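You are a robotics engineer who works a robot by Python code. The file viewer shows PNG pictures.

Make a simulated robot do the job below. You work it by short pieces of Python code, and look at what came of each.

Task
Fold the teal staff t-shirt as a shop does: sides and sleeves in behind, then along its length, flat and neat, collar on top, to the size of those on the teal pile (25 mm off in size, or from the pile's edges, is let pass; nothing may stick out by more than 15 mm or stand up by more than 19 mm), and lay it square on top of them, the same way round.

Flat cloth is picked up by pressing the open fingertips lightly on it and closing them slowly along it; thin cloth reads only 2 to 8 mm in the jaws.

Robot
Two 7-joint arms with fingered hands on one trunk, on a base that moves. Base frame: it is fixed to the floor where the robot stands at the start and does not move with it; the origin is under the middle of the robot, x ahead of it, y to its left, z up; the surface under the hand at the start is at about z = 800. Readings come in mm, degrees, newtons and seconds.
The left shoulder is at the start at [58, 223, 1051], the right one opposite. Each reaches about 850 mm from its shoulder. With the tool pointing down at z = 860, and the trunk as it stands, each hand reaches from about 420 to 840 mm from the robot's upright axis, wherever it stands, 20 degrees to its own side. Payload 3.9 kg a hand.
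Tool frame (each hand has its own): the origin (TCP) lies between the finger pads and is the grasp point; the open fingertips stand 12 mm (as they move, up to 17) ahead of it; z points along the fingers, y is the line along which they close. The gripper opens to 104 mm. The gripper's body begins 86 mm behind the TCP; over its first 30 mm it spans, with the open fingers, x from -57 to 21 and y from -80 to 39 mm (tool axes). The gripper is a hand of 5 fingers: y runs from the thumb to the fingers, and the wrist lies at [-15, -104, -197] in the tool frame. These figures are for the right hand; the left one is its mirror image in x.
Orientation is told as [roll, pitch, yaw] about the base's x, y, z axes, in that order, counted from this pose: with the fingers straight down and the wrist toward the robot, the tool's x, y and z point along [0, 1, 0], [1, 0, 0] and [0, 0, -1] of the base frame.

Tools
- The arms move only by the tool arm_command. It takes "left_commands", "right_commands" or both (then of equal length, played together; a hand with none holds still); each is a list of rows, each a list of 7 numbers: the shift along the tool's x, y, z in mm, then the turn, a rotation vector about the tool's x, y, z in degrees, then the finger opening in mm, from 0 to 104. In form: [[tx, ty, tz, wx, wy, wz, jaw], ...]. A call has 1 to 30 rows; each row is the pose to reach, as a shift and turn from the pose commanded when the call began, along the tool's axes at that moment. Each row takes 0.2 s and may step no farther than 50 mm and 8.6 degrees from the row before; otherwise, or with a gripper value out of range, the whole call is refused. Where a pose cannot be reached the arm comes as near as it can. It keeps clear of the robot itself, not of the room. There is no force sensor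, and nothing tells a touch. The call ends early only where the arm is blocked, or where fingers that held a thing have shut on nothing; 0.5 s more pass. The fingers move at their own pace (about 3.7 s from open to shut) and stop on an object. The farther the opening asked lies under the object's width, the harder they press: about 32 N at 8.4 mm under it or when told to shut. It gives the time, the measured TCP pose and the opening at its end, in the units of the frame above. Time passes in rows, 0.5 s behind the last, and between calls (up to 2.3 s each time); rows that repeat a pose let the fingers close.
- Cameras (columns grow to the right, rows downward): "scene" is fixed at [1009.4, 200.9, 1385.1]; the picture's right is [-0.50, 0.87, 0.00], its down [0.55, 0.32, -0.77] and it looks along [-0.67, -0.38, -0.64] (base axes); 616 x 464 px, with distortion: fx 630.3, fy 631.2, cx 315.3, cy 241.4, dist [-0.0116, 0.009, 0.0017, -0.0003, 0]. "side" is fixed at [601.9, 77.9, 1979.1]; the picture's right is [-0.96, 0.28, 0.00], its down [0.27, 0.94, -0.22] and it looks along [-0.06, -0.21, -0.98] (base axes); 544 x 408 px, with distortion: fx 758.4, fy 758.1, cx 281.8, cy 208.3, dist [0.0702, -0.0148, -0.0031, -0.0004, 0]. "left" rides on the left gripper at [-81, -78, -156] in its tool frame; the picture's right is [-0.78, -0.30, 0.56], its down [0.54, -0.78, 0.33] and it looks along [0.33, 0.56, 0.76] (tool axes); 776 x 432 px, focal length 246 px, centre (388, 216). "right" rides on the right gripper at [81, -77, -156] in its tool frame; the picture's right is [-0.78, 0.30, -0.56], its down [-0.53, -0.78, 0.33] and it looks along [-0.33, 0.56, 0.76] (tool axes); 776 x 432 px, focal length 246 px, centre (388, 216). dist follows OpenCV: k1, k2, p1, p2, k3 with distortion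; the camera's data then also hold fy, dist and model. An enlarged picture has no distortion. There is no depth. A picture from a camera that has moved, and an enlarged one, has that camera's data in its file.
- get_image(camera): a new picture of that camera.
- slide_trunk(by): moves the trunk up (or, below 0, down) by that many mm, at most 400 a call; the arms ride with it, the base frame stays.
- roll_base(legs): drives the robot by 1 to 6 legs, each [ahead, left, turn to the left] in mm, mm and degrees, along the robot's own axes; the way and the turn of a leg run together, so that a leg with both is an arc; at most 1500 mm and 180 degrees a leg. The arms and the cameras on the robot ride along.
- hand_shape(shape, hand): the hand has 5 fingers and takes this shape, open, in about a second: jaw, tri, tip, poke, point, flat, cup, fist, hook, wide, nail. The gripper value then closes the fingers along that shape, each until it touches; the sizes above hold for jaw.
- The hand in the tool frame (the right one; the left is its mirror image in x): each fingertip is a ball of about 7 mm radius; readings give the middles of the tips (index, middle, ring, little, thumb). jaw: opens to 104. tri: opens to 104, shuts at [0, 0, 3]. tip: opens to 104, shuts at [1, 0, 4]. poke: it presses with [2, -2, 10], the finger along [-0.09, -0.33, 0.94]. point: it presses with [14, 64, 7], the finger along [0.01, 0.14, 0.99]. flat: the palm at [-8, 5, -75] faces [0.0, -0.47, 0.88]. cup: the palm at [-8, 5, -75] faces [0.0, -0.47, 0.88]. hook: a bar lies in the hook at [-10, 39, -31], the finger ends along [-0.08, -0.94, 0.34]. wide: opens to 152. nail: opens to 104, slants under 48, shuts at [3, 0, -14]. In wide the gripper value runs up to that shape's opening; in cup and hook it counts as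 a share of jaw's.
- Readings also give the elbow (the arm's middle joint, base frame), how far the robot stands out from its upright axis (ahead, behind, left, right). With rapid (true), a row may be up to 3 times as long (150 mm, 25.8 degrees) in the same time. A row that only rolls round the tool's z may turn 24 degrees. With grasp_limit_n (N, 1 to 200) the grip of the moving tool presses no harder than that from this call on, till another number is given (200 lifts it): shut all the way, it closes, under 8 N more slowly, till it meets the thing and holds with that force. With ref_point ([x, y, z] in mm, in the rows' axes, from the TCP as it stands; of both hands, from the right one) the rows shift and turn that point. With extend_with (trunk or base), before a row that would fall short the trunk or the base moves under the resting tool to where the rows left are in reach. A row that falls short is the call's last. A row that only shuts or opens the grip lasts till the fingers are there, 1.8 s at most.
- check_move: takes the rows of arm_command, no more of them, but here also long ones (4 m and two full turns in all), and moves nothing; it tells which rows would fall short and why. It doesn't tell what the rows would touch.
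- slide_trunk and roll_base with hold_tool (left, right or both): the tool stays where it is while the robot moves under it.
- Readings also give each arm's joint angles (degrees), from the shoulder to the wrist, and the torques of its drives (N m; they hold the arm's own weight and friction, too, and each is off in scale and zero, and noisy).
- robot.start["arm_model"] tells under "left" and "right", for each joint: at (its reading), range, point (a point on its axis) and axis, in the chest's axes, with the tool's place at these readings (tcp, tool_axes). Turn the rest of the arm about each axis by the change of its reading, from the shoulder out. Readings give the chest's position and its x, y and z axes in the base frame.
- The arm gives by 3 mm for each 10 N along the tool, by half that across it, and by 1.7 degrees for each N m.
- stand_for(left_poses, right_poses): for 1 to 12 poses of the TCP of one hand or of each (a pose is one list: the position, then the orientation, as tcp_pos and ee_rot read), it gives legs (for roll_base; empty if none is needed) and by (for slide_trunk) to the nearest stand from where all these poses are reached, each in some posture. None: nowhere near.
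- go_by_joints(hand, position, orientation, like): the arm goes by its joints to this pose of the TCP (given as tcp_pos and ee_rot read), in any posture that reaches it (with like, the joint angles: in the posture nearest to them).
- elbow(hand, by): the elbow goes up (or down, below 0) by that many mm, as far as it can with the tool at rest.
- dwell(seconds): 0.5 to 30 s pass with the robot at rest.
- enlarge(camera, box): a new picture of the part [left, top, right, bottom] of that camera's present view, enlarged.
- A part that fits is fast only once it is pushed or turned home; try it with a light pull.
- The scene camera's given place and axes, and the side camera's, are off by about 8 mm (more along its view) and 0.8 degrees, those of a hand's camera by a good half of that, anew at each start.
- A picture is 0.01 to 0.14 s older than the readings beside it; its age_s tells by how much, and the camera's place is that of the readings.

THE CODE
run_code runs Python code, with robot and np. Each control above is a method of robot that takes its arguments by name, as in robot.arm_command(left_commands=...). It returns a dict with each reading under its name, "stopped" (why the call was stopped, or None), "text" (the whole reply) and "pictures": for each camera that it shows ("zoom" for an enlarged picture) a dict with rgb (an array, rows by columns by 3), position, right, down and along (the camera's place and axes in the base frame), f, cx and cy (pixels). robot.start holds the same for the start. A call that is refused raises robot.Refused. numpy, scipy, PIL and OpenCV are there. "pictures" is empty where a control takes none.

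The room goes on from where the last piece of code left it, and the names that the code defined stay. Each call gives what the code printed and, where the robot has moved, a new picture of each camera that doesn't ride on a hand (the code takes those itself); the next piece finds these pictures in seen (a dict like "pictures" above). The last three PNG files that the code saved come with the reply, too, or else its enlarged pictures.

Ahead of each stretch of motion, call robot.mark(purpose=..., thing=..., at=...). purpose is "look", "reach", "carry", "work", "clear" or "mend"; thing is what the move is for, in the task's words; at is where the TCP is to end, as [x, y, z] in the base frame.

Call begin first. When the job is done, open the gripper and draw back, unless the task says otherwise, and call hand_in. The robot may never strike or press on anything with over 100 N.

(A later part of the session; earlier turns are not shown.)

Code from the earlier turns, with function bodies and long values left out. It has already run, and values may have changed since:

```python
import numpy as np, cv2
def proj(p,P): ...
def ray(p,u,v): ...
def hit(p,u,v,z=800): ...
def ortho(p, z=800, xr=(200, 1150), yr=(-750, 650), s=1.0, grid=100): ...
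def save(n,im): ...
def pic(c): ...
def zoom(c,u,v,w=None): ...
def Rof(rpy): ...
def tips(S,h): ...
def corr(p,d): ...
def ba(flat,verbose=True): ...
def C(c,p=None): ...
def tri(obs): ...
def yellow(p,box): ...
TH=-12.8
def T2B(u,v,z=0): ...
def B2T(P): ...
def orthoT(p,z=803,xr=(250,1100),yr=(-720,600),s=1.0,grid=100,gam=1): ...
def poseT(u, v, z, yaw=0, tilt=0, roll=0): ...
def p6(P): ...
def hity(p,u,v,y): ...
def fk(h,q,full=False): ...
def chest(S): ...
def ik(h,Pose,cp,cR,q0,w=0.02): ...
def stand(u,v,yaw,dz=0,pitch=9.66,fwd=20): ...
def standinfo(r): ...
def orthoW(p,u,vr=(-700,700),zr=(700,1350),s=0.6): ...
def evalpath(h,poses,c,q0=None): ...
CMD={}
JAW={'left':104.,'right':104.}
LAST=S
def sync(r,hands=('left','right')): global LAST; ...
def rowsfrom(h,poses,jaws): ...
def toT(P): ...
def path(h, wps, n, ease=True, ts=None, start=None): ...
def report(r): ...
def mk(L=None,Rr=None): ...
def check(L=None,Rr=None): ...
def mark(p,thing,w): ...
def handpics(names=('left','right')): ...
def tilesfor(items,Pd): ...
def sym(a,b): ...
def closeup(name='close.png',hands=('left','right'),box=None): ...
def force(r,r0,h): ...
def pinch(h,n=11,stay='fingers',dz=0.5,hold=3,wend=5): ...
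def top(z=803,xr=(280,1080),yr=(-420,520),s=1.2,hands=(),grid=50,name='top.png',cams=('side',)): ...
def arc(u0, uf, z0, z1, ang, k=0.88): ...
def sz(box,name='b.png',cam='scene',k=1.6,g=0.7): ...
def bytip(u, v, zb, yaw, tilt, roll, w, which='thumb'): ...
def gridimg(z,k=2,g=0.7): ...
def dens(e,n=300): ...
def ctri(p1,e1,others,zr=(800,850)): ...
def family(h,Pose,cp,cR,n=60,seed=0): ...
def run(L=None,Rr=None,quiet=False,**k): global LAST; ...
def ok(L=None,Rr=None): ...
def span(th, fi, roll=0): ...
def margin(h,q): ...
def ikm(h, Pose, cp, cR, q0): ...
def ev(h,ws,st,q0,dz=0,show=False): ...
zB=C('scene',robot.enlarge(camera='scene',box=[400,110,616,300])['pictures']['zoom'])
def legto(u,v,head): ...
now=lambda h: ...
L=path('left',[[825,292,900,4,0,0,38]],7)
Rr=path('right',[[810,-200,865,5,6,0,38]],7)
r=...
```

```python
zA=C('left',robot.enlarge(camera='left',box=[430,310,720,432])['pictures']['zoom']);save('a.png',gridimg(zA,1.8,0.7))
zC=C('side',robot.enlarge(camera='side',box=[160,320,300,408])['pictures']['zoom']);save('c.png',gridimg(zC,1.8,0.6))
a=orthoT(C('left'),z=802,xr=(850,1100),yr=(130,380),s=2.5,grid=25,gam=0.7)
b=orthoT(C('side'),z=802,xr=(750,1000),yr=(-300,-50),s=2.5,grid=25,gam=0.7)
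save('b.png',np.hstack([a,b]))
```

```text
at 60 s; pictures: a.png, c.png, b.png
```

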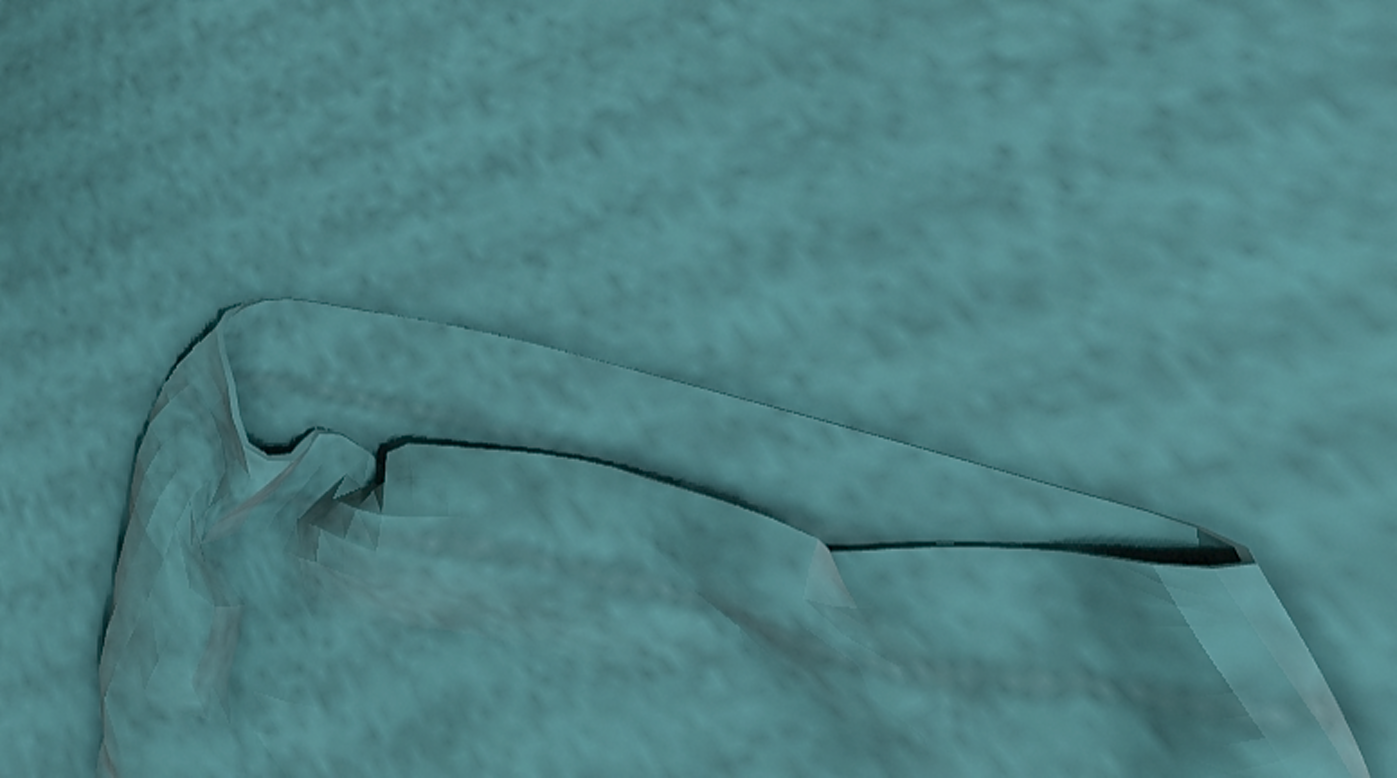

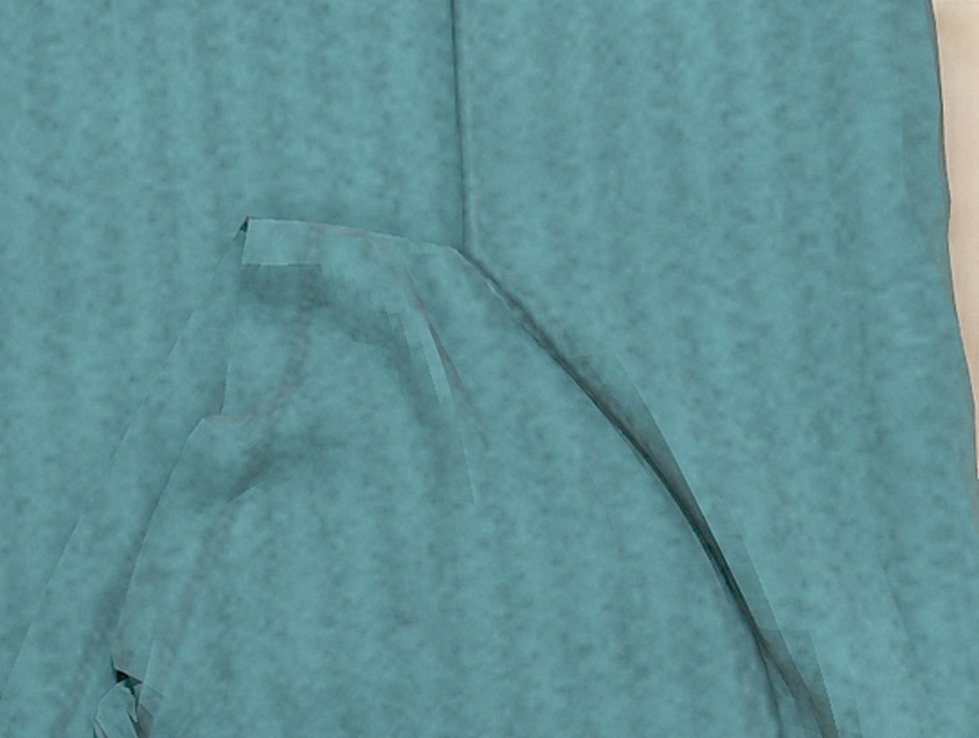

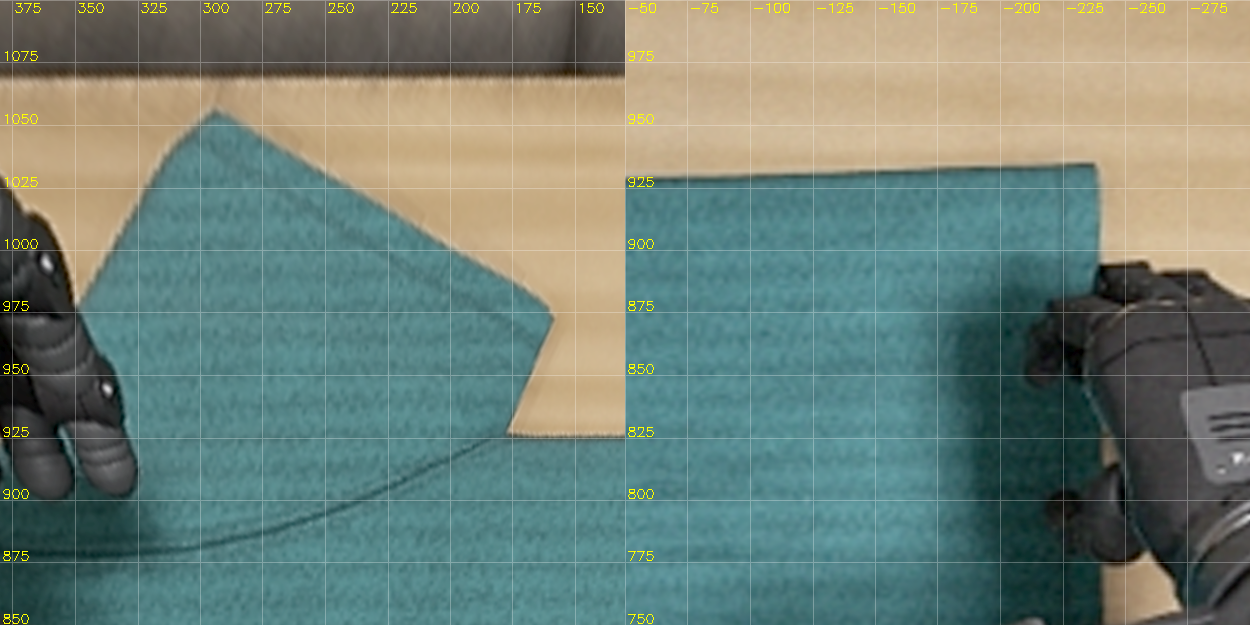

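```python
L=path('left',[[940,287,880,9,0,0,38],[1012,282,835,12,0,0,38],[1019,281.5,808.5,12,0,0,38]],14,ts=[0,0.36,0.68,1])
Rr=path('right',[[865,-204,855,3,2,0,35],[901,-207,830,1,0,0,34],[904.5,-207,808.5,1,0,0,34]],14,ts=[0,0.36,0.68,1])
r0=r
if ok(L,Rr):
    mark('reach','far sleeve and far hem corner of the teal t-shirt',[1019,281,812])
    r=run(L,Rr)
    closeup(box=[260,160,520,350])
```

```text
every row is in reach
t 63.4 stopped None base [180.7  11. ] -14.4 chest [197.8, -37.8, 1057.6]
left meas [1020.1  279.7  813.    11.9    0.2   -0.1] cmd [1019.   281.5  808.5   12.    -0.     0. ] w 38.7 
   tipbottom [802.2 802.5 806.4 818.2 802.9] tq [12.0, 1.03, 2.9, 0.84, 0.14, 0.22, 0.0] q [ 90.  31. -65.  26.  55. -56.  23.]
right meas [ 904.9 -208.3  812.5    1.    -0.     0.2] cmd [ 904.5 -207.   808.5    1.    -0.     0. ] w 34.0 
   tipbottom [801.1 802.1 803.6 817.  802.9] tq [15.84, -0.29, 1.83, -0.94, -0.24, -0.16, 0.05] q [ 100.    0. -108.   30.  -85.   46. -161.]
at 64 s; pictures: scene, side, close.png
```

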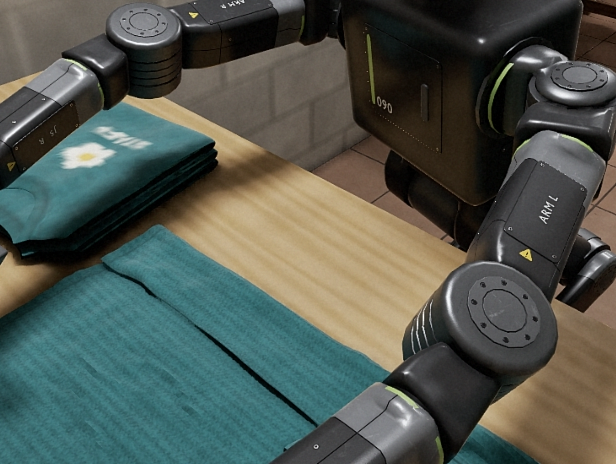

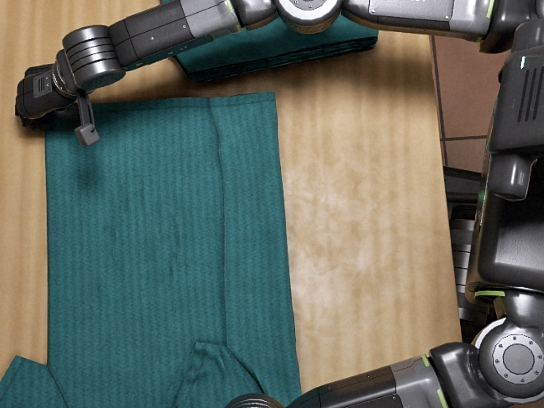

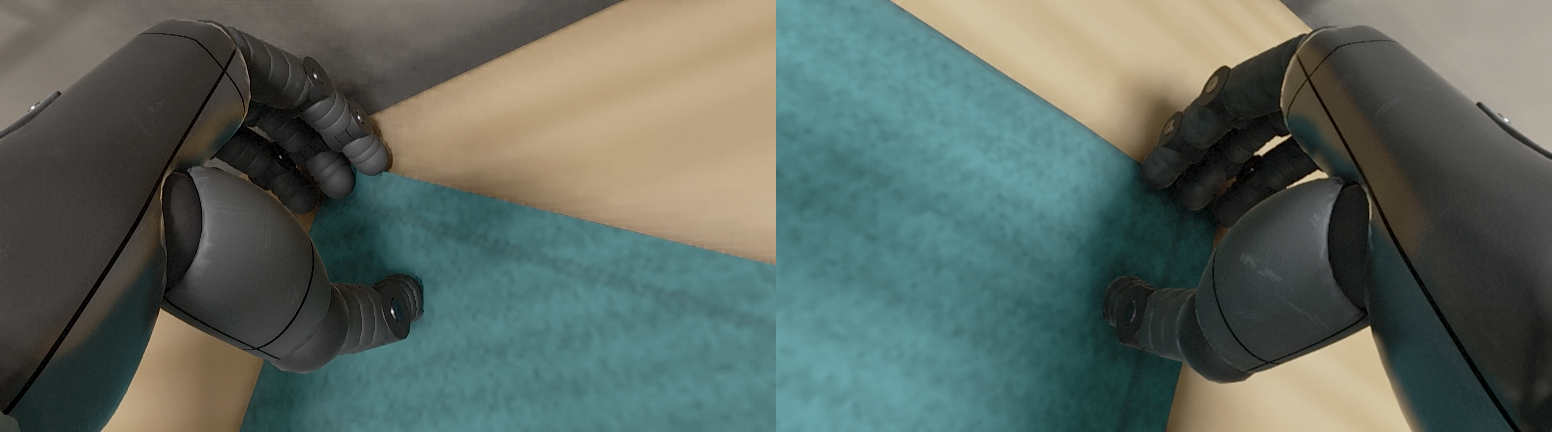

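```python
mark('work','pinch the far side of the teal t-shirt',[1000,277,812])
r=run(pinch('left',n=10,stay=-1.2,dz=0.3),pinch('right',n=10,stay=-1.2,dz=0.3));print(r['left_fingertips'],r['right_fingertips'])
closeup()
```

```text
t 67.2 stopped None base [180.7  11. ] -14.4 chest [198.6, -37.8, 1057.4]
left meas [1001.1  276.5  812.3   12.     0.5   -0.2] cmd [999.6 277.4 808.8  12.   -0.    0. ] w 1.6 
   tipbottom [801.6 804.3 804.5 817.1 808.1] tq [12.12, 0.94, 4.47, 1.24, 0.21, -0.29, -0.03] q [ 87.  39. -66.  42.  53. -60.  32.]
right meas [ 888.  -207.8  812.1    1.1    0.3    0.2] cmd [ 887.1 -207.3  808.8    1.    -0.     0. ] w 2.0 
   tipbottom [801.8 802.9 804.2 817.3 805.9] tq [17.5, 0.41, 2.37, -0.95, -0.33, -0.05, 0.12] q [ 103.    6. -111.   44.  -90.   44. -151.]
[[-7.8, 10.6, 3.8], [12.0, 1.5, 1.0], [27.3, 3.1, 0.7], [42.7, 5.5, -11.9], [-0.3, 4.8, -2.8]] [[6.4, 12.5, 3.4], [-12.4, 8.3, 2.2], [-27.1, 2.9, 0.8], [-42.9, 5.1, -12.3], [-0.1, 2.4, -0.8]]
at 67 s; pictures: scene, side, close.png
```

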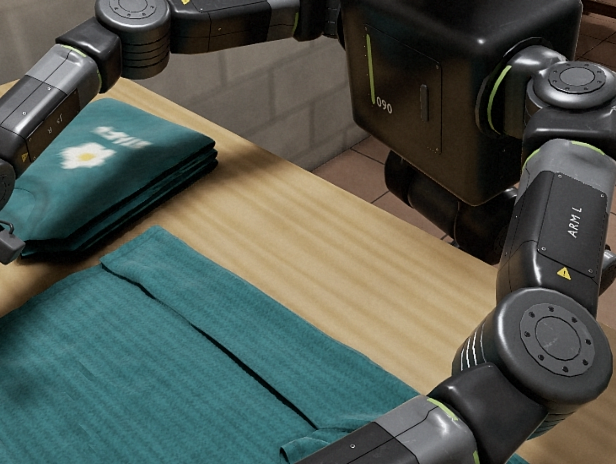

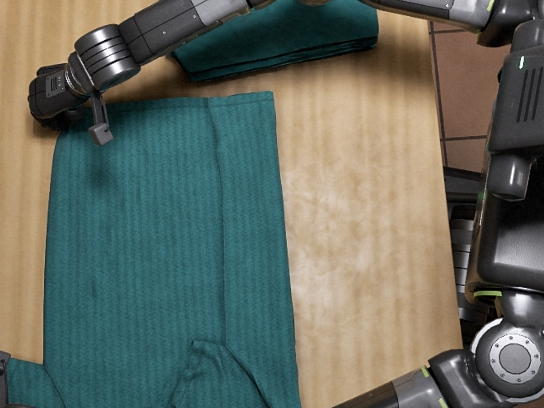

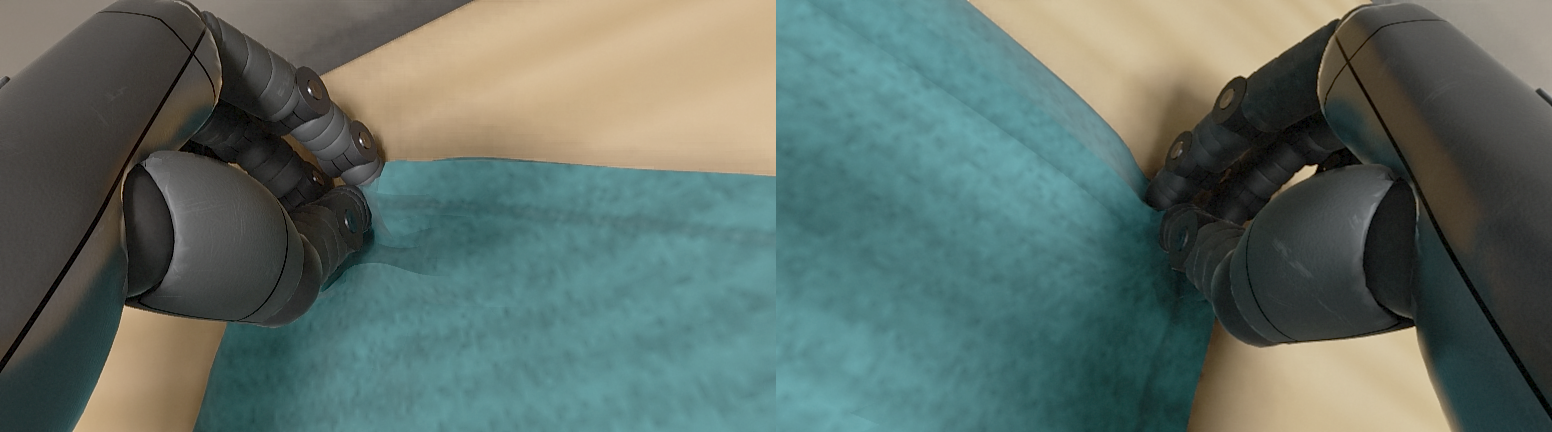

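```python
t=[]
for c,b in(('left',[330,215,460,300]),('right',[316,215,446,300])):
    z=robot.enlarge(camera=c,box=b)['pictures']['zoom']['rgb'];t.append((255*(z/255.)**0.45).astype(np.uint8))
save('close.png',np.hstack(t))
zC=C('side',robot.enlarge(camera='side',box=[10,70,110,190])['pictures']['zoom']);save('c.png',gridimg(zC,1.8,0.5))
```

```text
at 68 s; pictures: close.png, c.png
```

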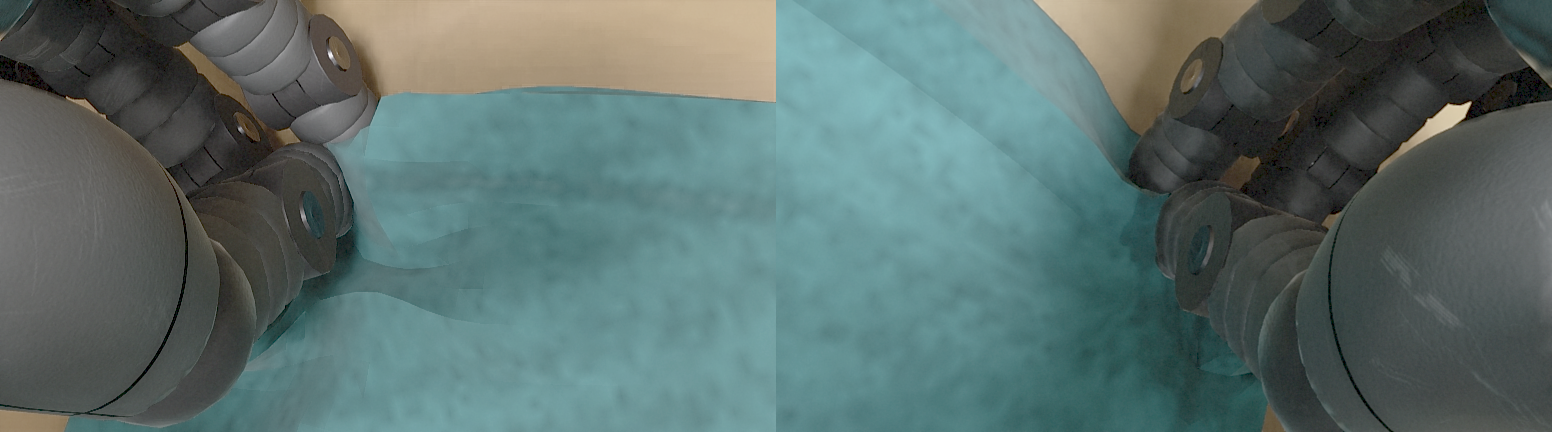

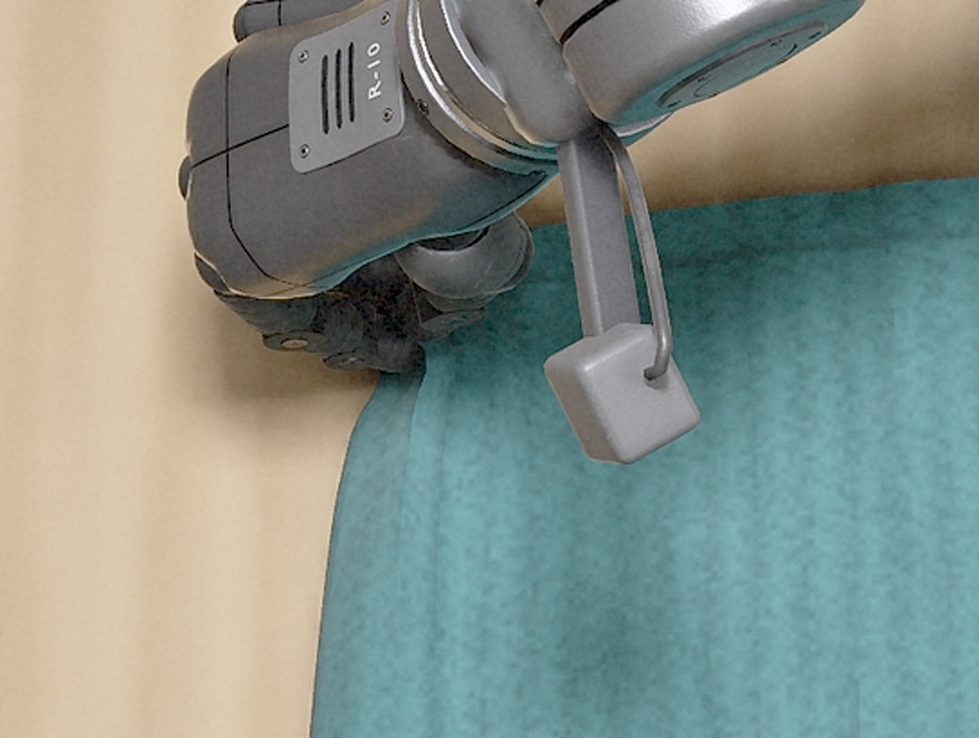

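```python
L=path('left',[[997,277,822,12,0,0,0],[990,278,848,11,1,0,0]],7);Rr=path('right',[[885,-207,820,1,0,0,0],[877,-206,838,1,1,0,0]],7)
mark('work','fold the far side and sleeve of the teal t-shirt in',[640,287,835])
r=run(L,Rr);print(r['left_fingertips'],r['right_fingertips'])
closeup()
```

```text
t 69.4 stopped None base [180.7  11. ] -14.4 chest [199.9, -38.7, 1056.8]
left meas [990.8 275.8 848.3  11.1   0.9   0. ] cmd [990. 278. 848.  11.   1.  -0.] w 0.5 
   tipbottom [836.6 840.3 841.3 853.1 843. ] tq [14.98, 2.77, 7.76, 0.96, -0.13, 0.72, 0.03] q [ 90.  43. -68.  50.  54. -64.  34.]
right meas [ 877.2 -207.4  837.7    1.     0.7   -0. ] cmd [ 877. -206.  838.    1.    1.    0.] w 1.4 
   tipbottom [824.9 826.8 829.5 842.3 830.9] tq [20.97, 0.1, 4.8, -2.08, -0.37, -0.77, 0.23] q [ 108.    9. -114.   52.  -89.   44. -146.]
[[-6.6, 11.2, 4.9], [12.0, 1.5, 1.0], [26.9, 1.3, 0.0], [41.8, 4.0, -11.7], [0.6, 4.7, -1.6]] [[5.9, 11.6, 5.9], [-11.2, 8.3, 4.0], [-27.0, 1.9, 1.2], [-42.8, 3.6, -11.6], [-0.5, 2.2, -0.2]]
at 70 s; pictures: scene, side, close.png
```

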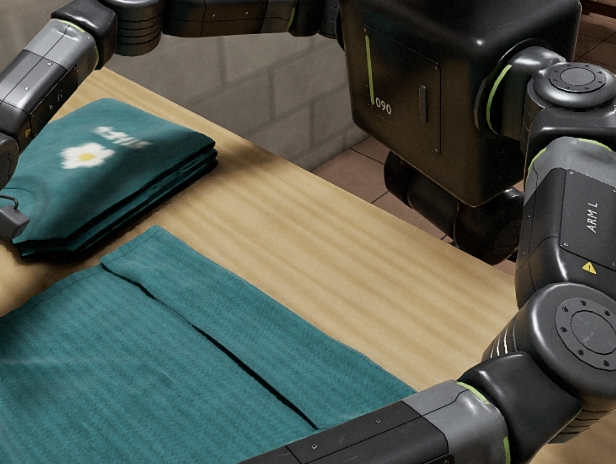

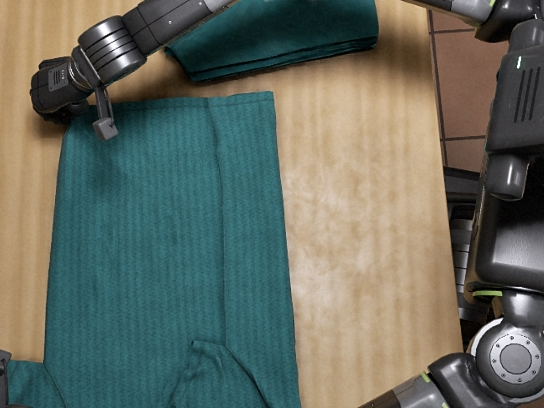

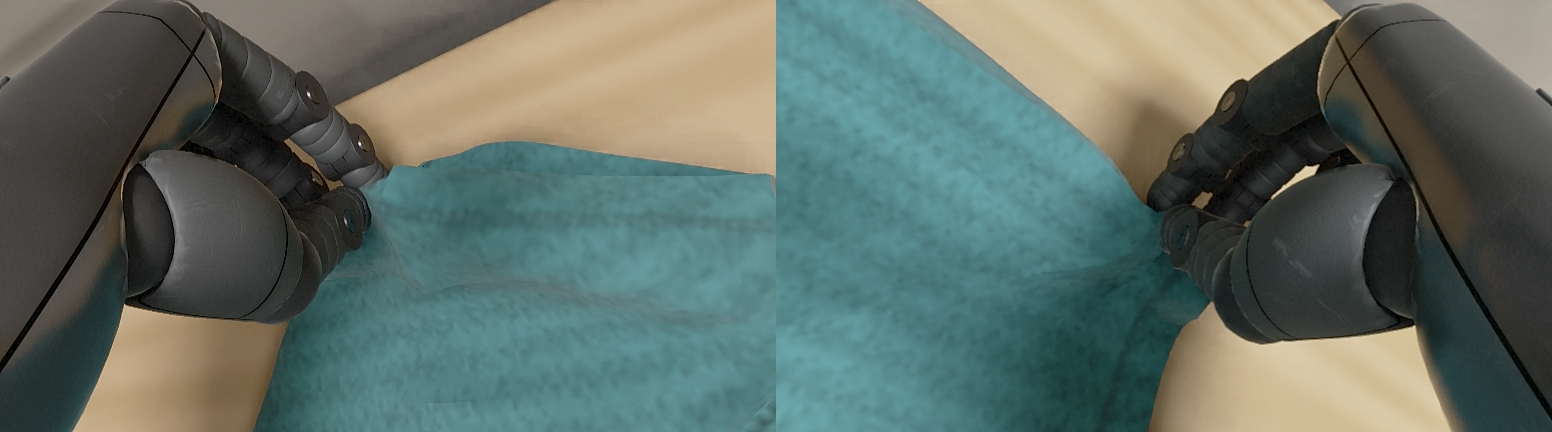

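```python
Lw=[[960,281,900,9,3,0,0],[900,284,945,5,5,0,0],[824,286,962,0,6,0,0],[750,287,945,-5,6,0,0],[685,287,895,-9,5,0,0],[652,287,845,-12,4,0,0]]
Rw=[[866,-205,851,1,3,0,0],[850,-204,860,1,5,0,0],[829,-204,864,0,8,0,0],[805,-204,860,0,10,0,0],[784,-204,850,0,12,0,0],[772,-204,836,0,12,0,0]]
ts=np.linspace(0,1,7)
L=path('left',Lw,28,ts=ts);Rr=path('right',Rw,28,ts=ts)
ok(L,Rr)
print(ev('left',Lw+[[630,287,835,-12,0,0],[590,287,830,-12,-15,0],[550,287,830,-12,-20,0]],(181,11,-14.4),r['left_joint angles'],show=True))
```

```text
every row is in reach
    [ 92.  50. -67.  63.  55. -70.  36.] elbow [ 569.  388. 1028.]
    [ 93.  61. -65.  83.  58. -76.  39.] elbow [ 532.  438. 1038.]
    [ 92.  73. -63. 102.  63. -77.  42.] elbow [ 480.  483. 1045.]
    [ 90.  85. -64. 118.  68. -73.  44.] elbow [ 417.  517. 1052.]
    [ 86.  97. -70. 131.  66. -62.  46.] elbow [ 354.  535. 1063.]
    [ 82. 102. -78. 136.  59. -52.  49.] elbow [ 327.  539. 1070.]
    [ 81. 103. -79. 138.  61. -55.  48.] elbow [ 322.  539. 1073.]
    [ 82. 100. -75. 137.  76. -70.  43.] elbow [ 342.  537. 1067.]
    [ 82. 102. -74. 141.  79. -74.  44.] elbow [ 328.  539. 1072.]
0/J6:45 0/J6:39 0/J6:38 0/J4:26 0/J4:13 0/J4:8 0/J4:6 0/J4:7 0/J4:3
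at 70 s; pictures: scene, side
```

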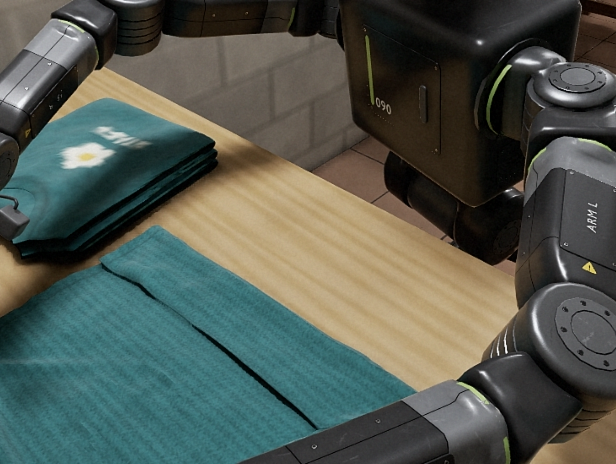

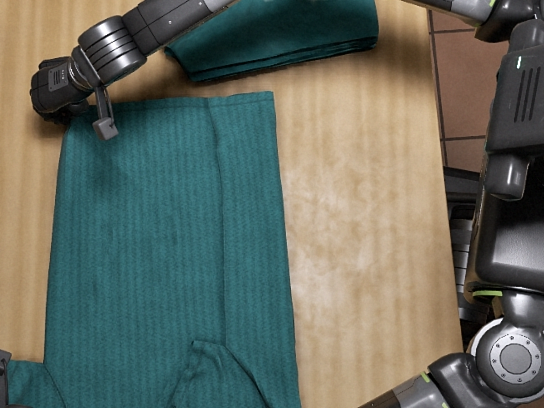

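```python
Lall,Rall=L,Rr
r=run(Lall[:21],Rall[:21]);print(r['left_fingertips'],r['right_fingertips'])
P2=handpics()
```

```text
t 74.3 stopped None base [180.7  11. ] -14.4 chest [198.0, -37.5, 1057.9]
left meas [696.6 285.2 907.1  -8.    5.5   0. ] cmd [696.2 287.  906.9  -8.2   5.3  -0. ] w 0.5 
   tipbottom [896.3 899.2 900.2 912.1 902.6] tq [4.37, 6.19, 9.25, -1.4, -0.26, 0.73, 0.05] q [ 81.  96. -63. 130.  67. -64.  47.]
right meas [ 788.  -205.2  852.     0.    11.9   -0.2] cmd [ 787.8 -204.   852.6    0.    11.8   -0. ] w 1.4 
   tipbottom [841.6 842.8 844.3 857.2 845.7] tq [17.51, -1.0, 6.09, -1.95, -0.52, -0.27, 0.18] q [ 117.   25. -120.   93. -127.   43. -101.]
[[-6.6, 11.2, 4.9], [12.0, 1.5, 1.0], [26.9, 1.3, 0.0], [41.8, 4.0, -11.7], [1.3, 6.4, -1.9]] [[5.9, 11.6, 5.9], [-11.2, 8.3, 4.0], [-27.0, 1.9, 1.2], [-42.8, 3.6, -11.6], [-0.5, 2.2, -0.2]]
at 75 s; pictures: scene, side, left.png, right.png
```

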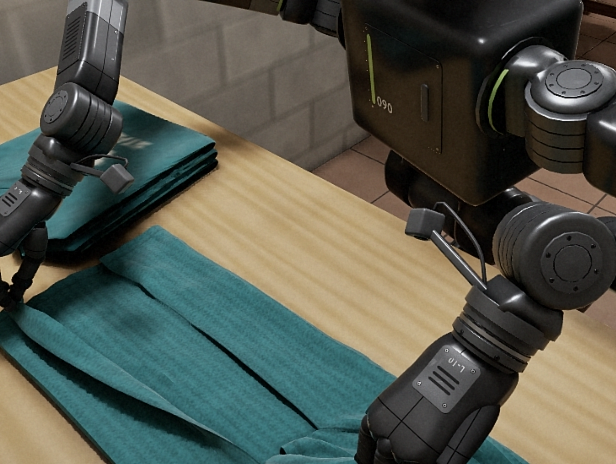

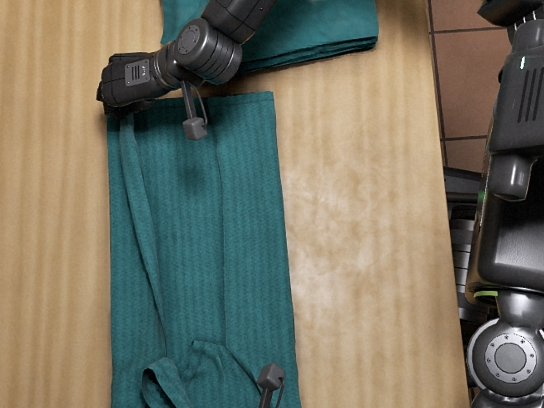

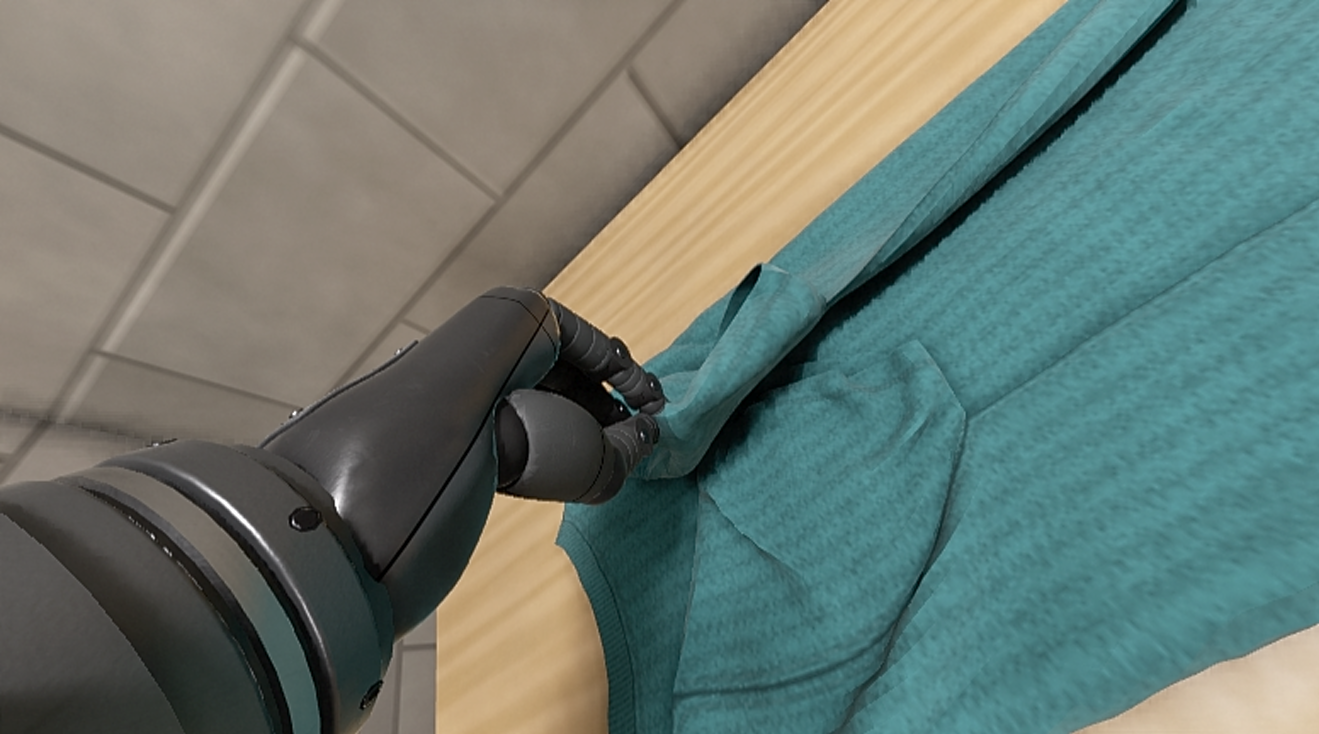

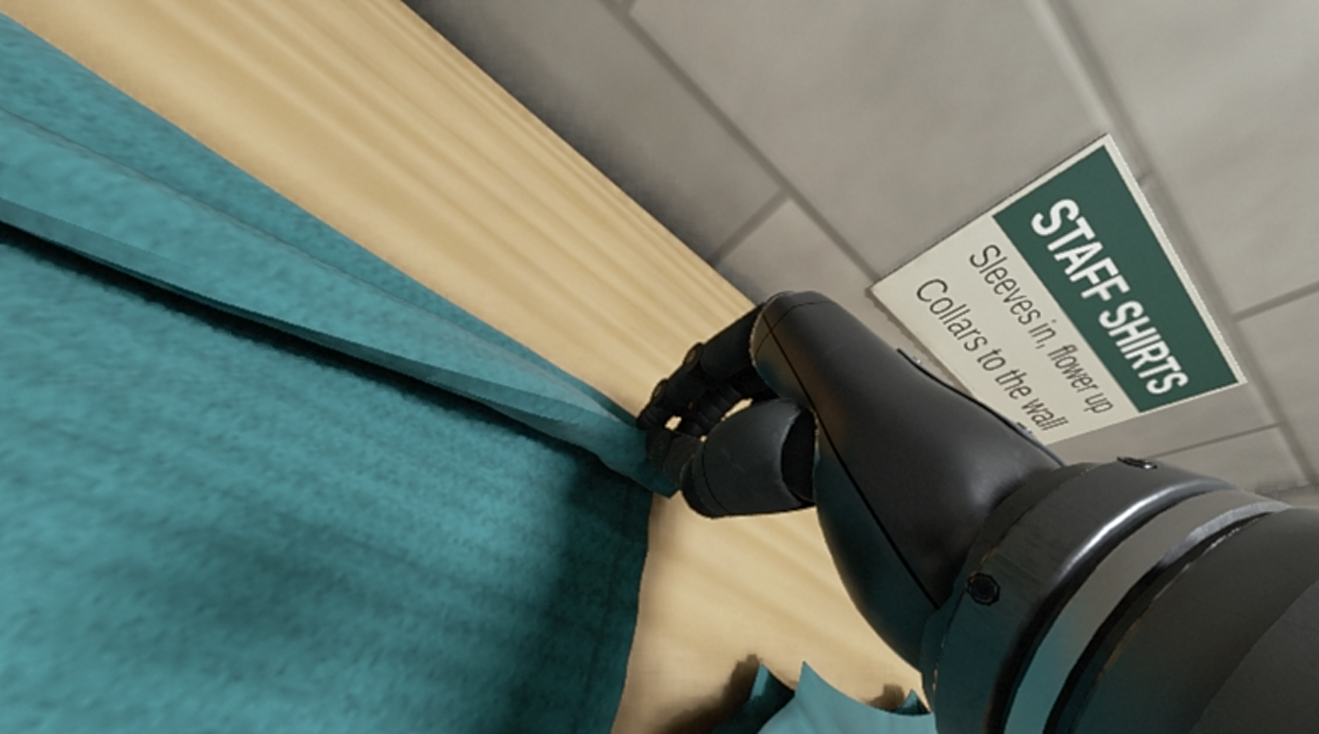

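```python
print(robot.get_image(camera='side')['text'][:300])
report(LAST)
a=orthoT(C('side'),z=806,xr=(520,900),yr=(-300,280),s=1.6,grid=50,gam=0.7)
b=orthoT(C('left'),z=806,xr=(520,900),yr=(100,490),s=1.6,grid=50,gam=0.7)
save('a.png',np.hstack([b,a]))
zB=sz([0,260,300,464])
closeup(box=[280,140,540,330])
```

```text
taken
t 74.3 stopped None base [180.7  11. ] -14.4 chest [198.0, -37.5, 1057.9]
left meas [696.6 285.2 907.1  -8.    5.5   0. ] cmd [696.2 287.  906.9  -8.2   5.3  -0. ] w 0.5 
   tipbottom [896.3 899.2 900.2 912.1 902.6] tq [4.37, 6.19, 9.25, -1.4, -0.26, 0.73, 0.05] q [ 81.  96. -63. 130.  67. -64.  47.]
right meas [ 788.  -205.2  852.     0.    11.9   -0.2] cmd [ 787.8 -204.   852.6    0.    11.8   -0. ] w 1.4 
   tipbottom [841.6 842.8 844.3 857.2 845.7] tq [17.51, -1.0, 6.09, -1.95, -0.52, -0.27, 0.18] q [ 117.   25. -120.   93. -127.   43. -101.]
at 75 s; pictures: a.png, b.png, close.png
```

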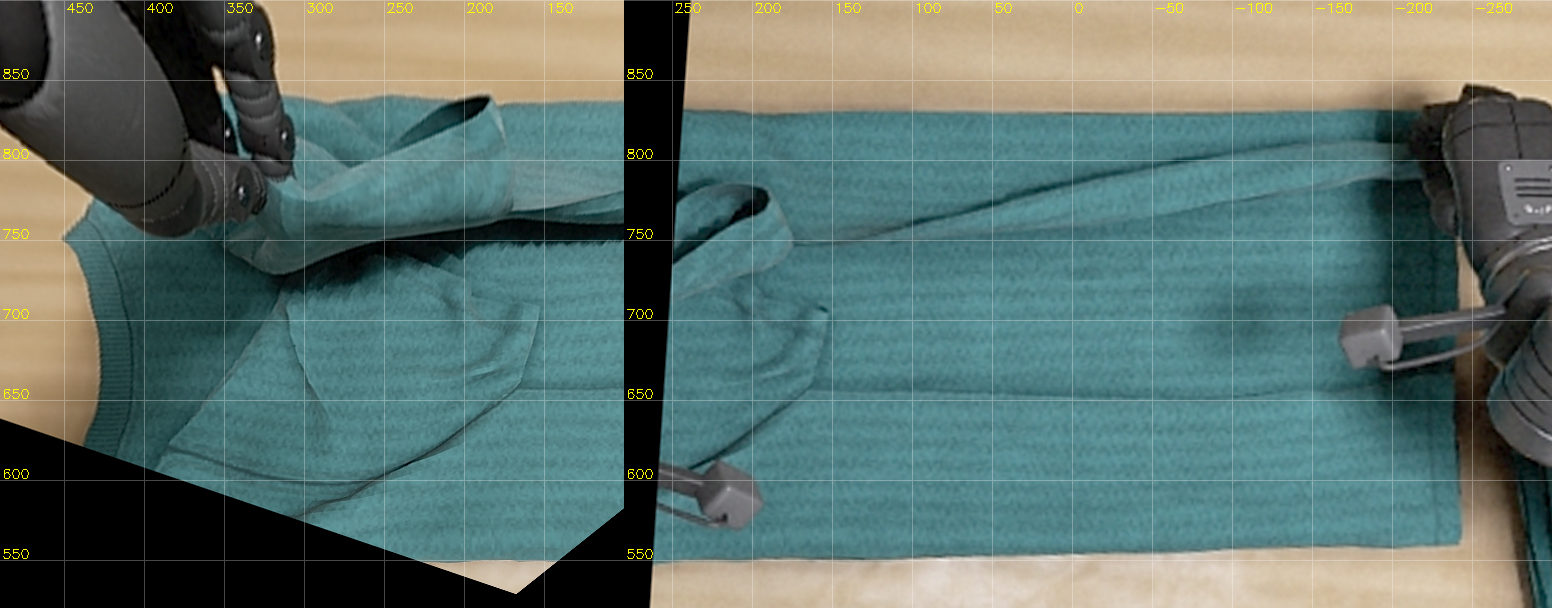

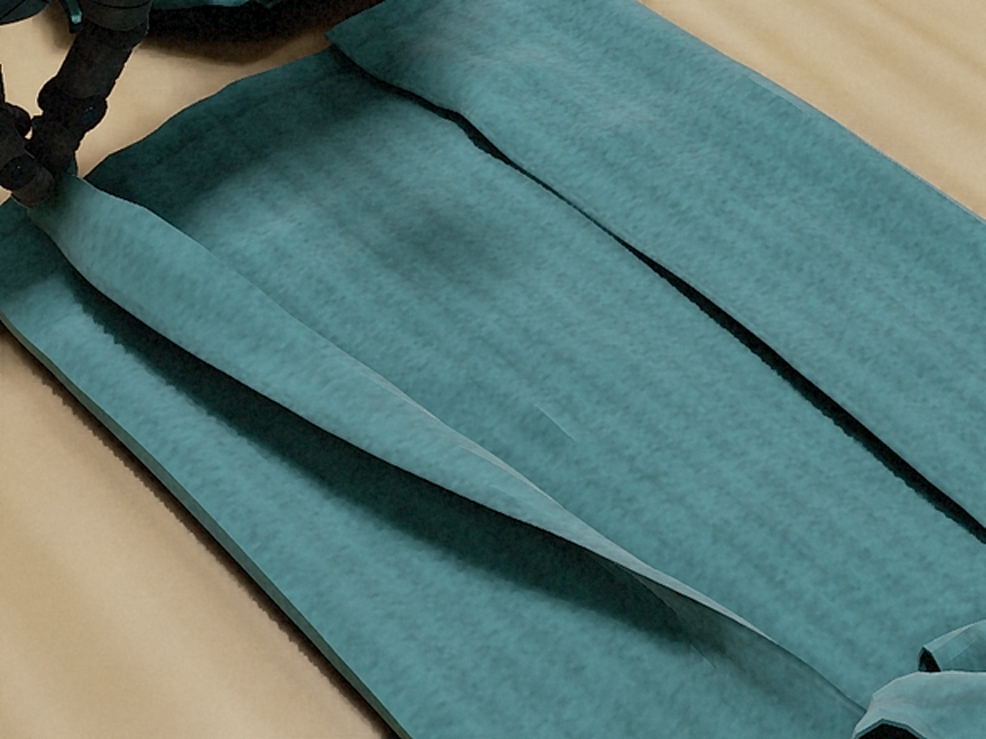

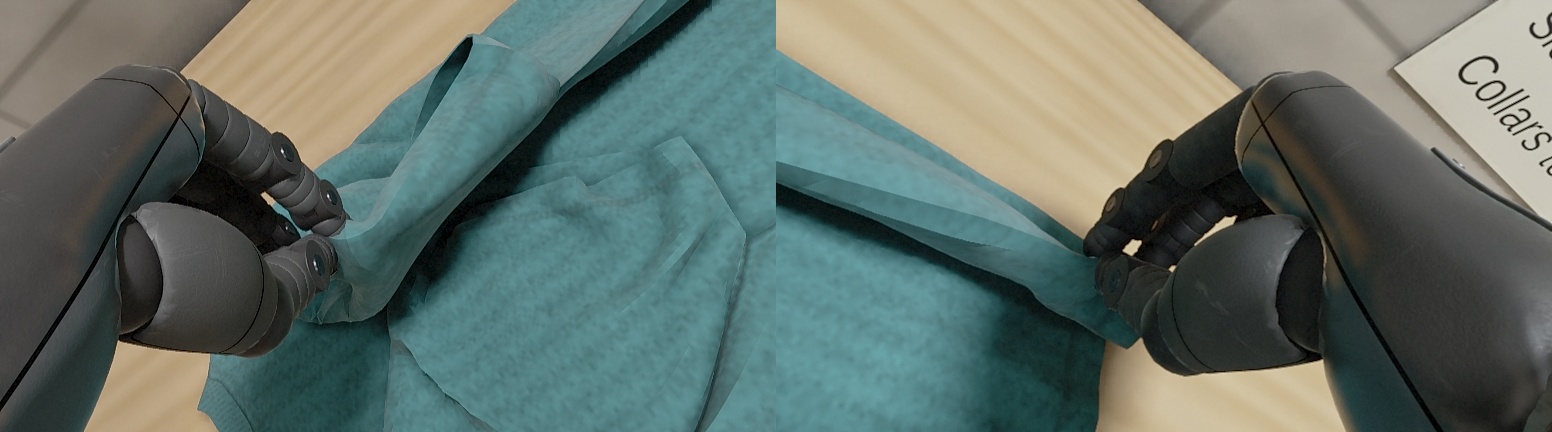

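```python
L=path('left',[[670,287,878,-10,5,0,0],[650,287,848,-12,5,0,0]],10)
Rr=path('right',[[773,-204,846,3,20,0,0],[759,-205,837,6,28,0,0]],10)
if ok(L,Rr):
    r=run(L,Rr)
    a=orthoT(C('side'),z=806,xr=(520,900),yr=(-300,280),s=1.6,grid=50,gam=0.7)
    b=orthoT(C('left'),z=806,xr=(520,900),yr=(100,490),s=1.6,grid=50,gam=0.7)
    save('a.png',np.hstack([b,a]))
    zB=sz([0,260,300,464])
    closeup(box=[260,120,540,330])
```

```text
every row is in reach
t 77.2 stopped None base [180.7  11. ] -14.4 chest [198.0, -37.5, 1057.3]
left meas [650.7 285.3 848.3 -11.9   4.9  -0.1] cmd [650. 287. 848. -12.   5.  -0.] w 0.5 
   tipbottom [837.4 840.4 841.4 853.2 844.5] tq [2.66, 5.22, 8.51, -0.75, -0.3, 0.69, 0.09] q [ 80. 104. -76. 138.  58. -52.  50.]
right meas [ 759.  -206.6  837.5    5.9   28.1    0.1] cmd [ 759. -205.  837.    6.   28.   -0.] w 1.4 
   tipbottom [830.8 831.4 830.3 842.4 831.7] tq [15.84, -0.56, 6.81, 1.11, -0.9, -0.33, 0.28] q [  92.   40.  -96.  108. -164.   49. -100.]
at 78 s; pictures: scene, side, a.png, b.png, close.png
```

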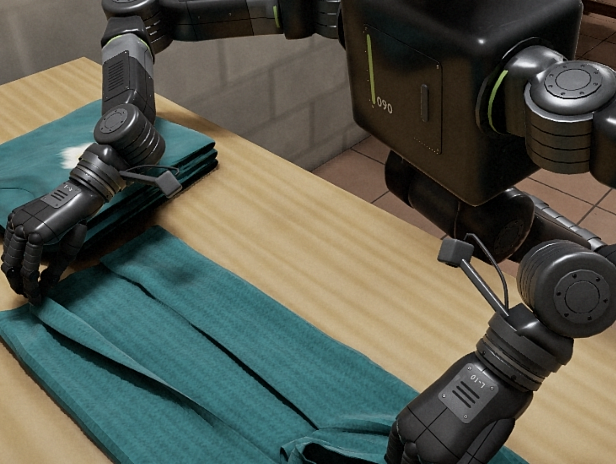

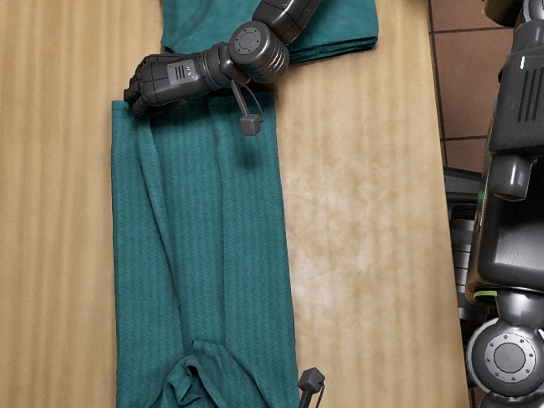

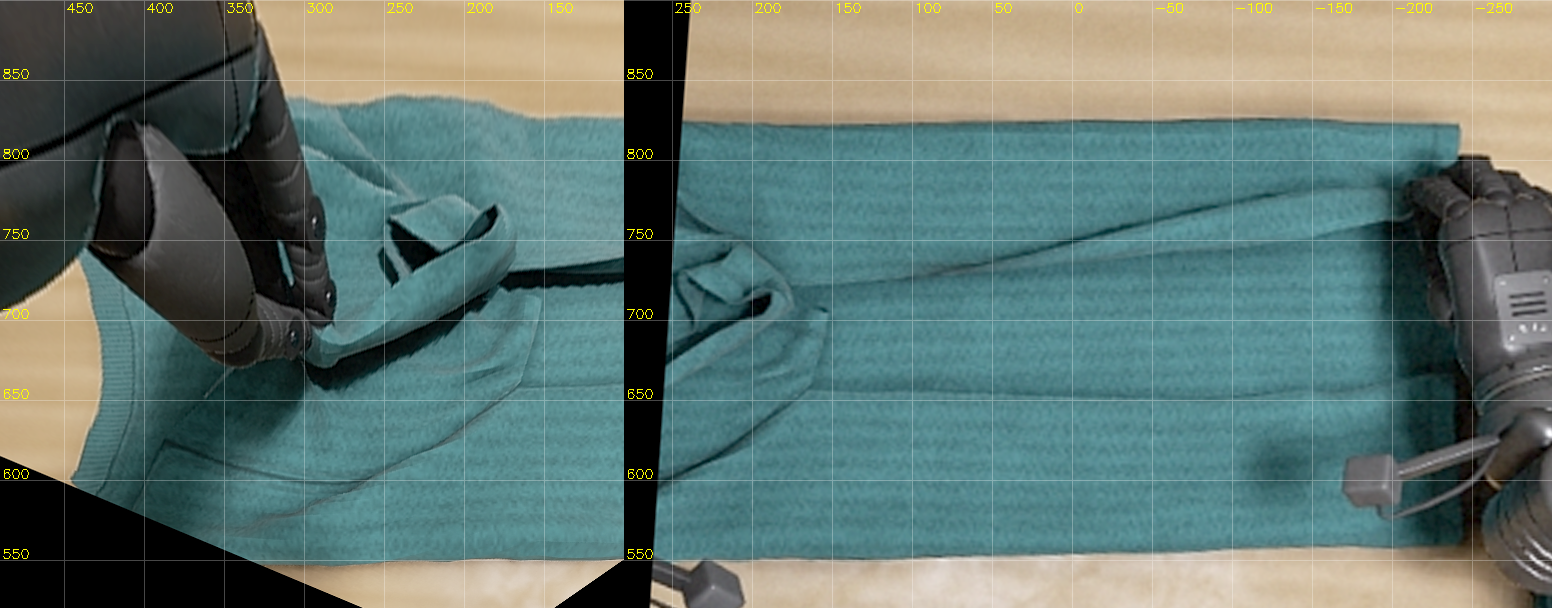

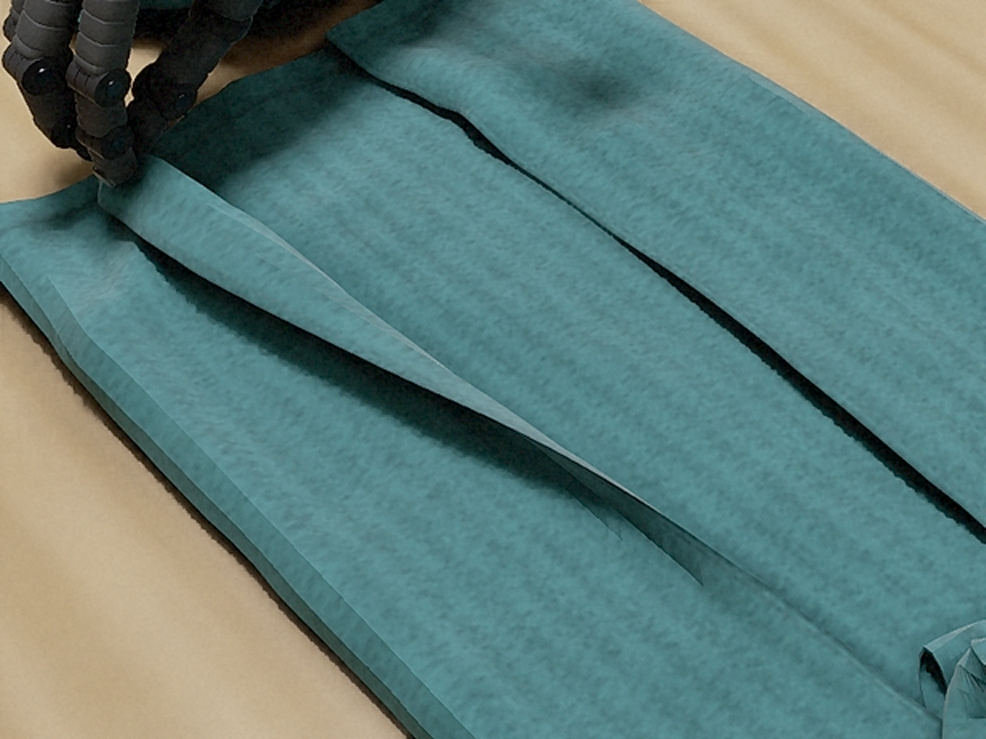

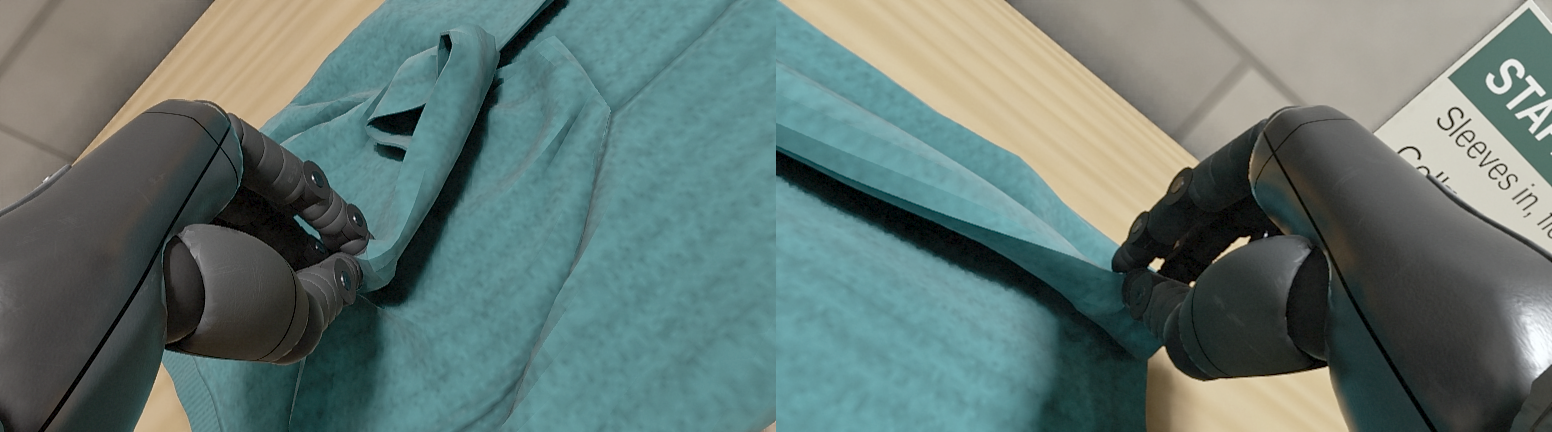

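```python
Lw=[[628,287,838,-12,0,0,0],[627,287,837,-12,-2,0,3],bytip(648,284,832,-12,-14,0,22,'f'),bytip(662,281,834,-12,-24,0,40,'f')]
Rw=[[759,-205,837,6,24,0,0],[760,-205,837,6,18,0,3],bytip(781,-205,828,4,-4,0,22,'f'),bytip(797,-206,826,2,-24,0,40,'f')]
ts=[0,0.28,0.4,0.7,1]
L=path('left',Lw,19,ts=ts,ease=False);Rr=path('right',Rw,19,ts=ts,ease=False)
def look3(box=[260,120,540,330]):
    a=orthoT(C('side'),z=806,xr=(520,900),yr=(-300,280),s=1.6,grid=50,gam=0.7)
    b=orthoT(C('left'),z=810,xr=(520,900),yr=(100,490),s=1.6,grid=50,gam=0.7)
    save('a.png',np.hstack([b,a]));sz([0,260,400,464]);closeup(box=box)
if ok(L,Rr):
    mark('work','let go of the far flap of the teal t-shirt',Rw[-1])
    r=run(L,Rr);look3([220,100,560,350])
```

```text
every row is in reach
t 82.5 stopped None base [180.7  11. ] -14.4 chest [198.6, -37.8, 1057.3]
left meas [639.1 283.3 855.8 -12.  -23.9   0. ] cmd [639.  285.9 855.8 -12.  -24.   -0. ] w 39.8 
   tipbottom [834.7 834.9 837.7 847.6 856.7] tq [5.87, 4.73, 9.18, -0.62, -0.08, 0.42, 0.06] q [ 82.  86. -66. 121.  84. -86.  38.]
right meas [ 773.2 -208.2  847.6    2.1  -24.    -0. ] cmd [ 773.5 -206.8  847.8    2.   -24.     0. ] w 40.0 
   tipbottom [825.6 826.5 828.6 840.4 848.9] tq [19.78, 0.15, 5.27, -0.04, -0.21, -0.53, 0.26] q [ 105.   13.  -97.   56.  -88.   76. -153.]
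at 83 s; pictures: scene, side, a.png, b.png, close.png
```

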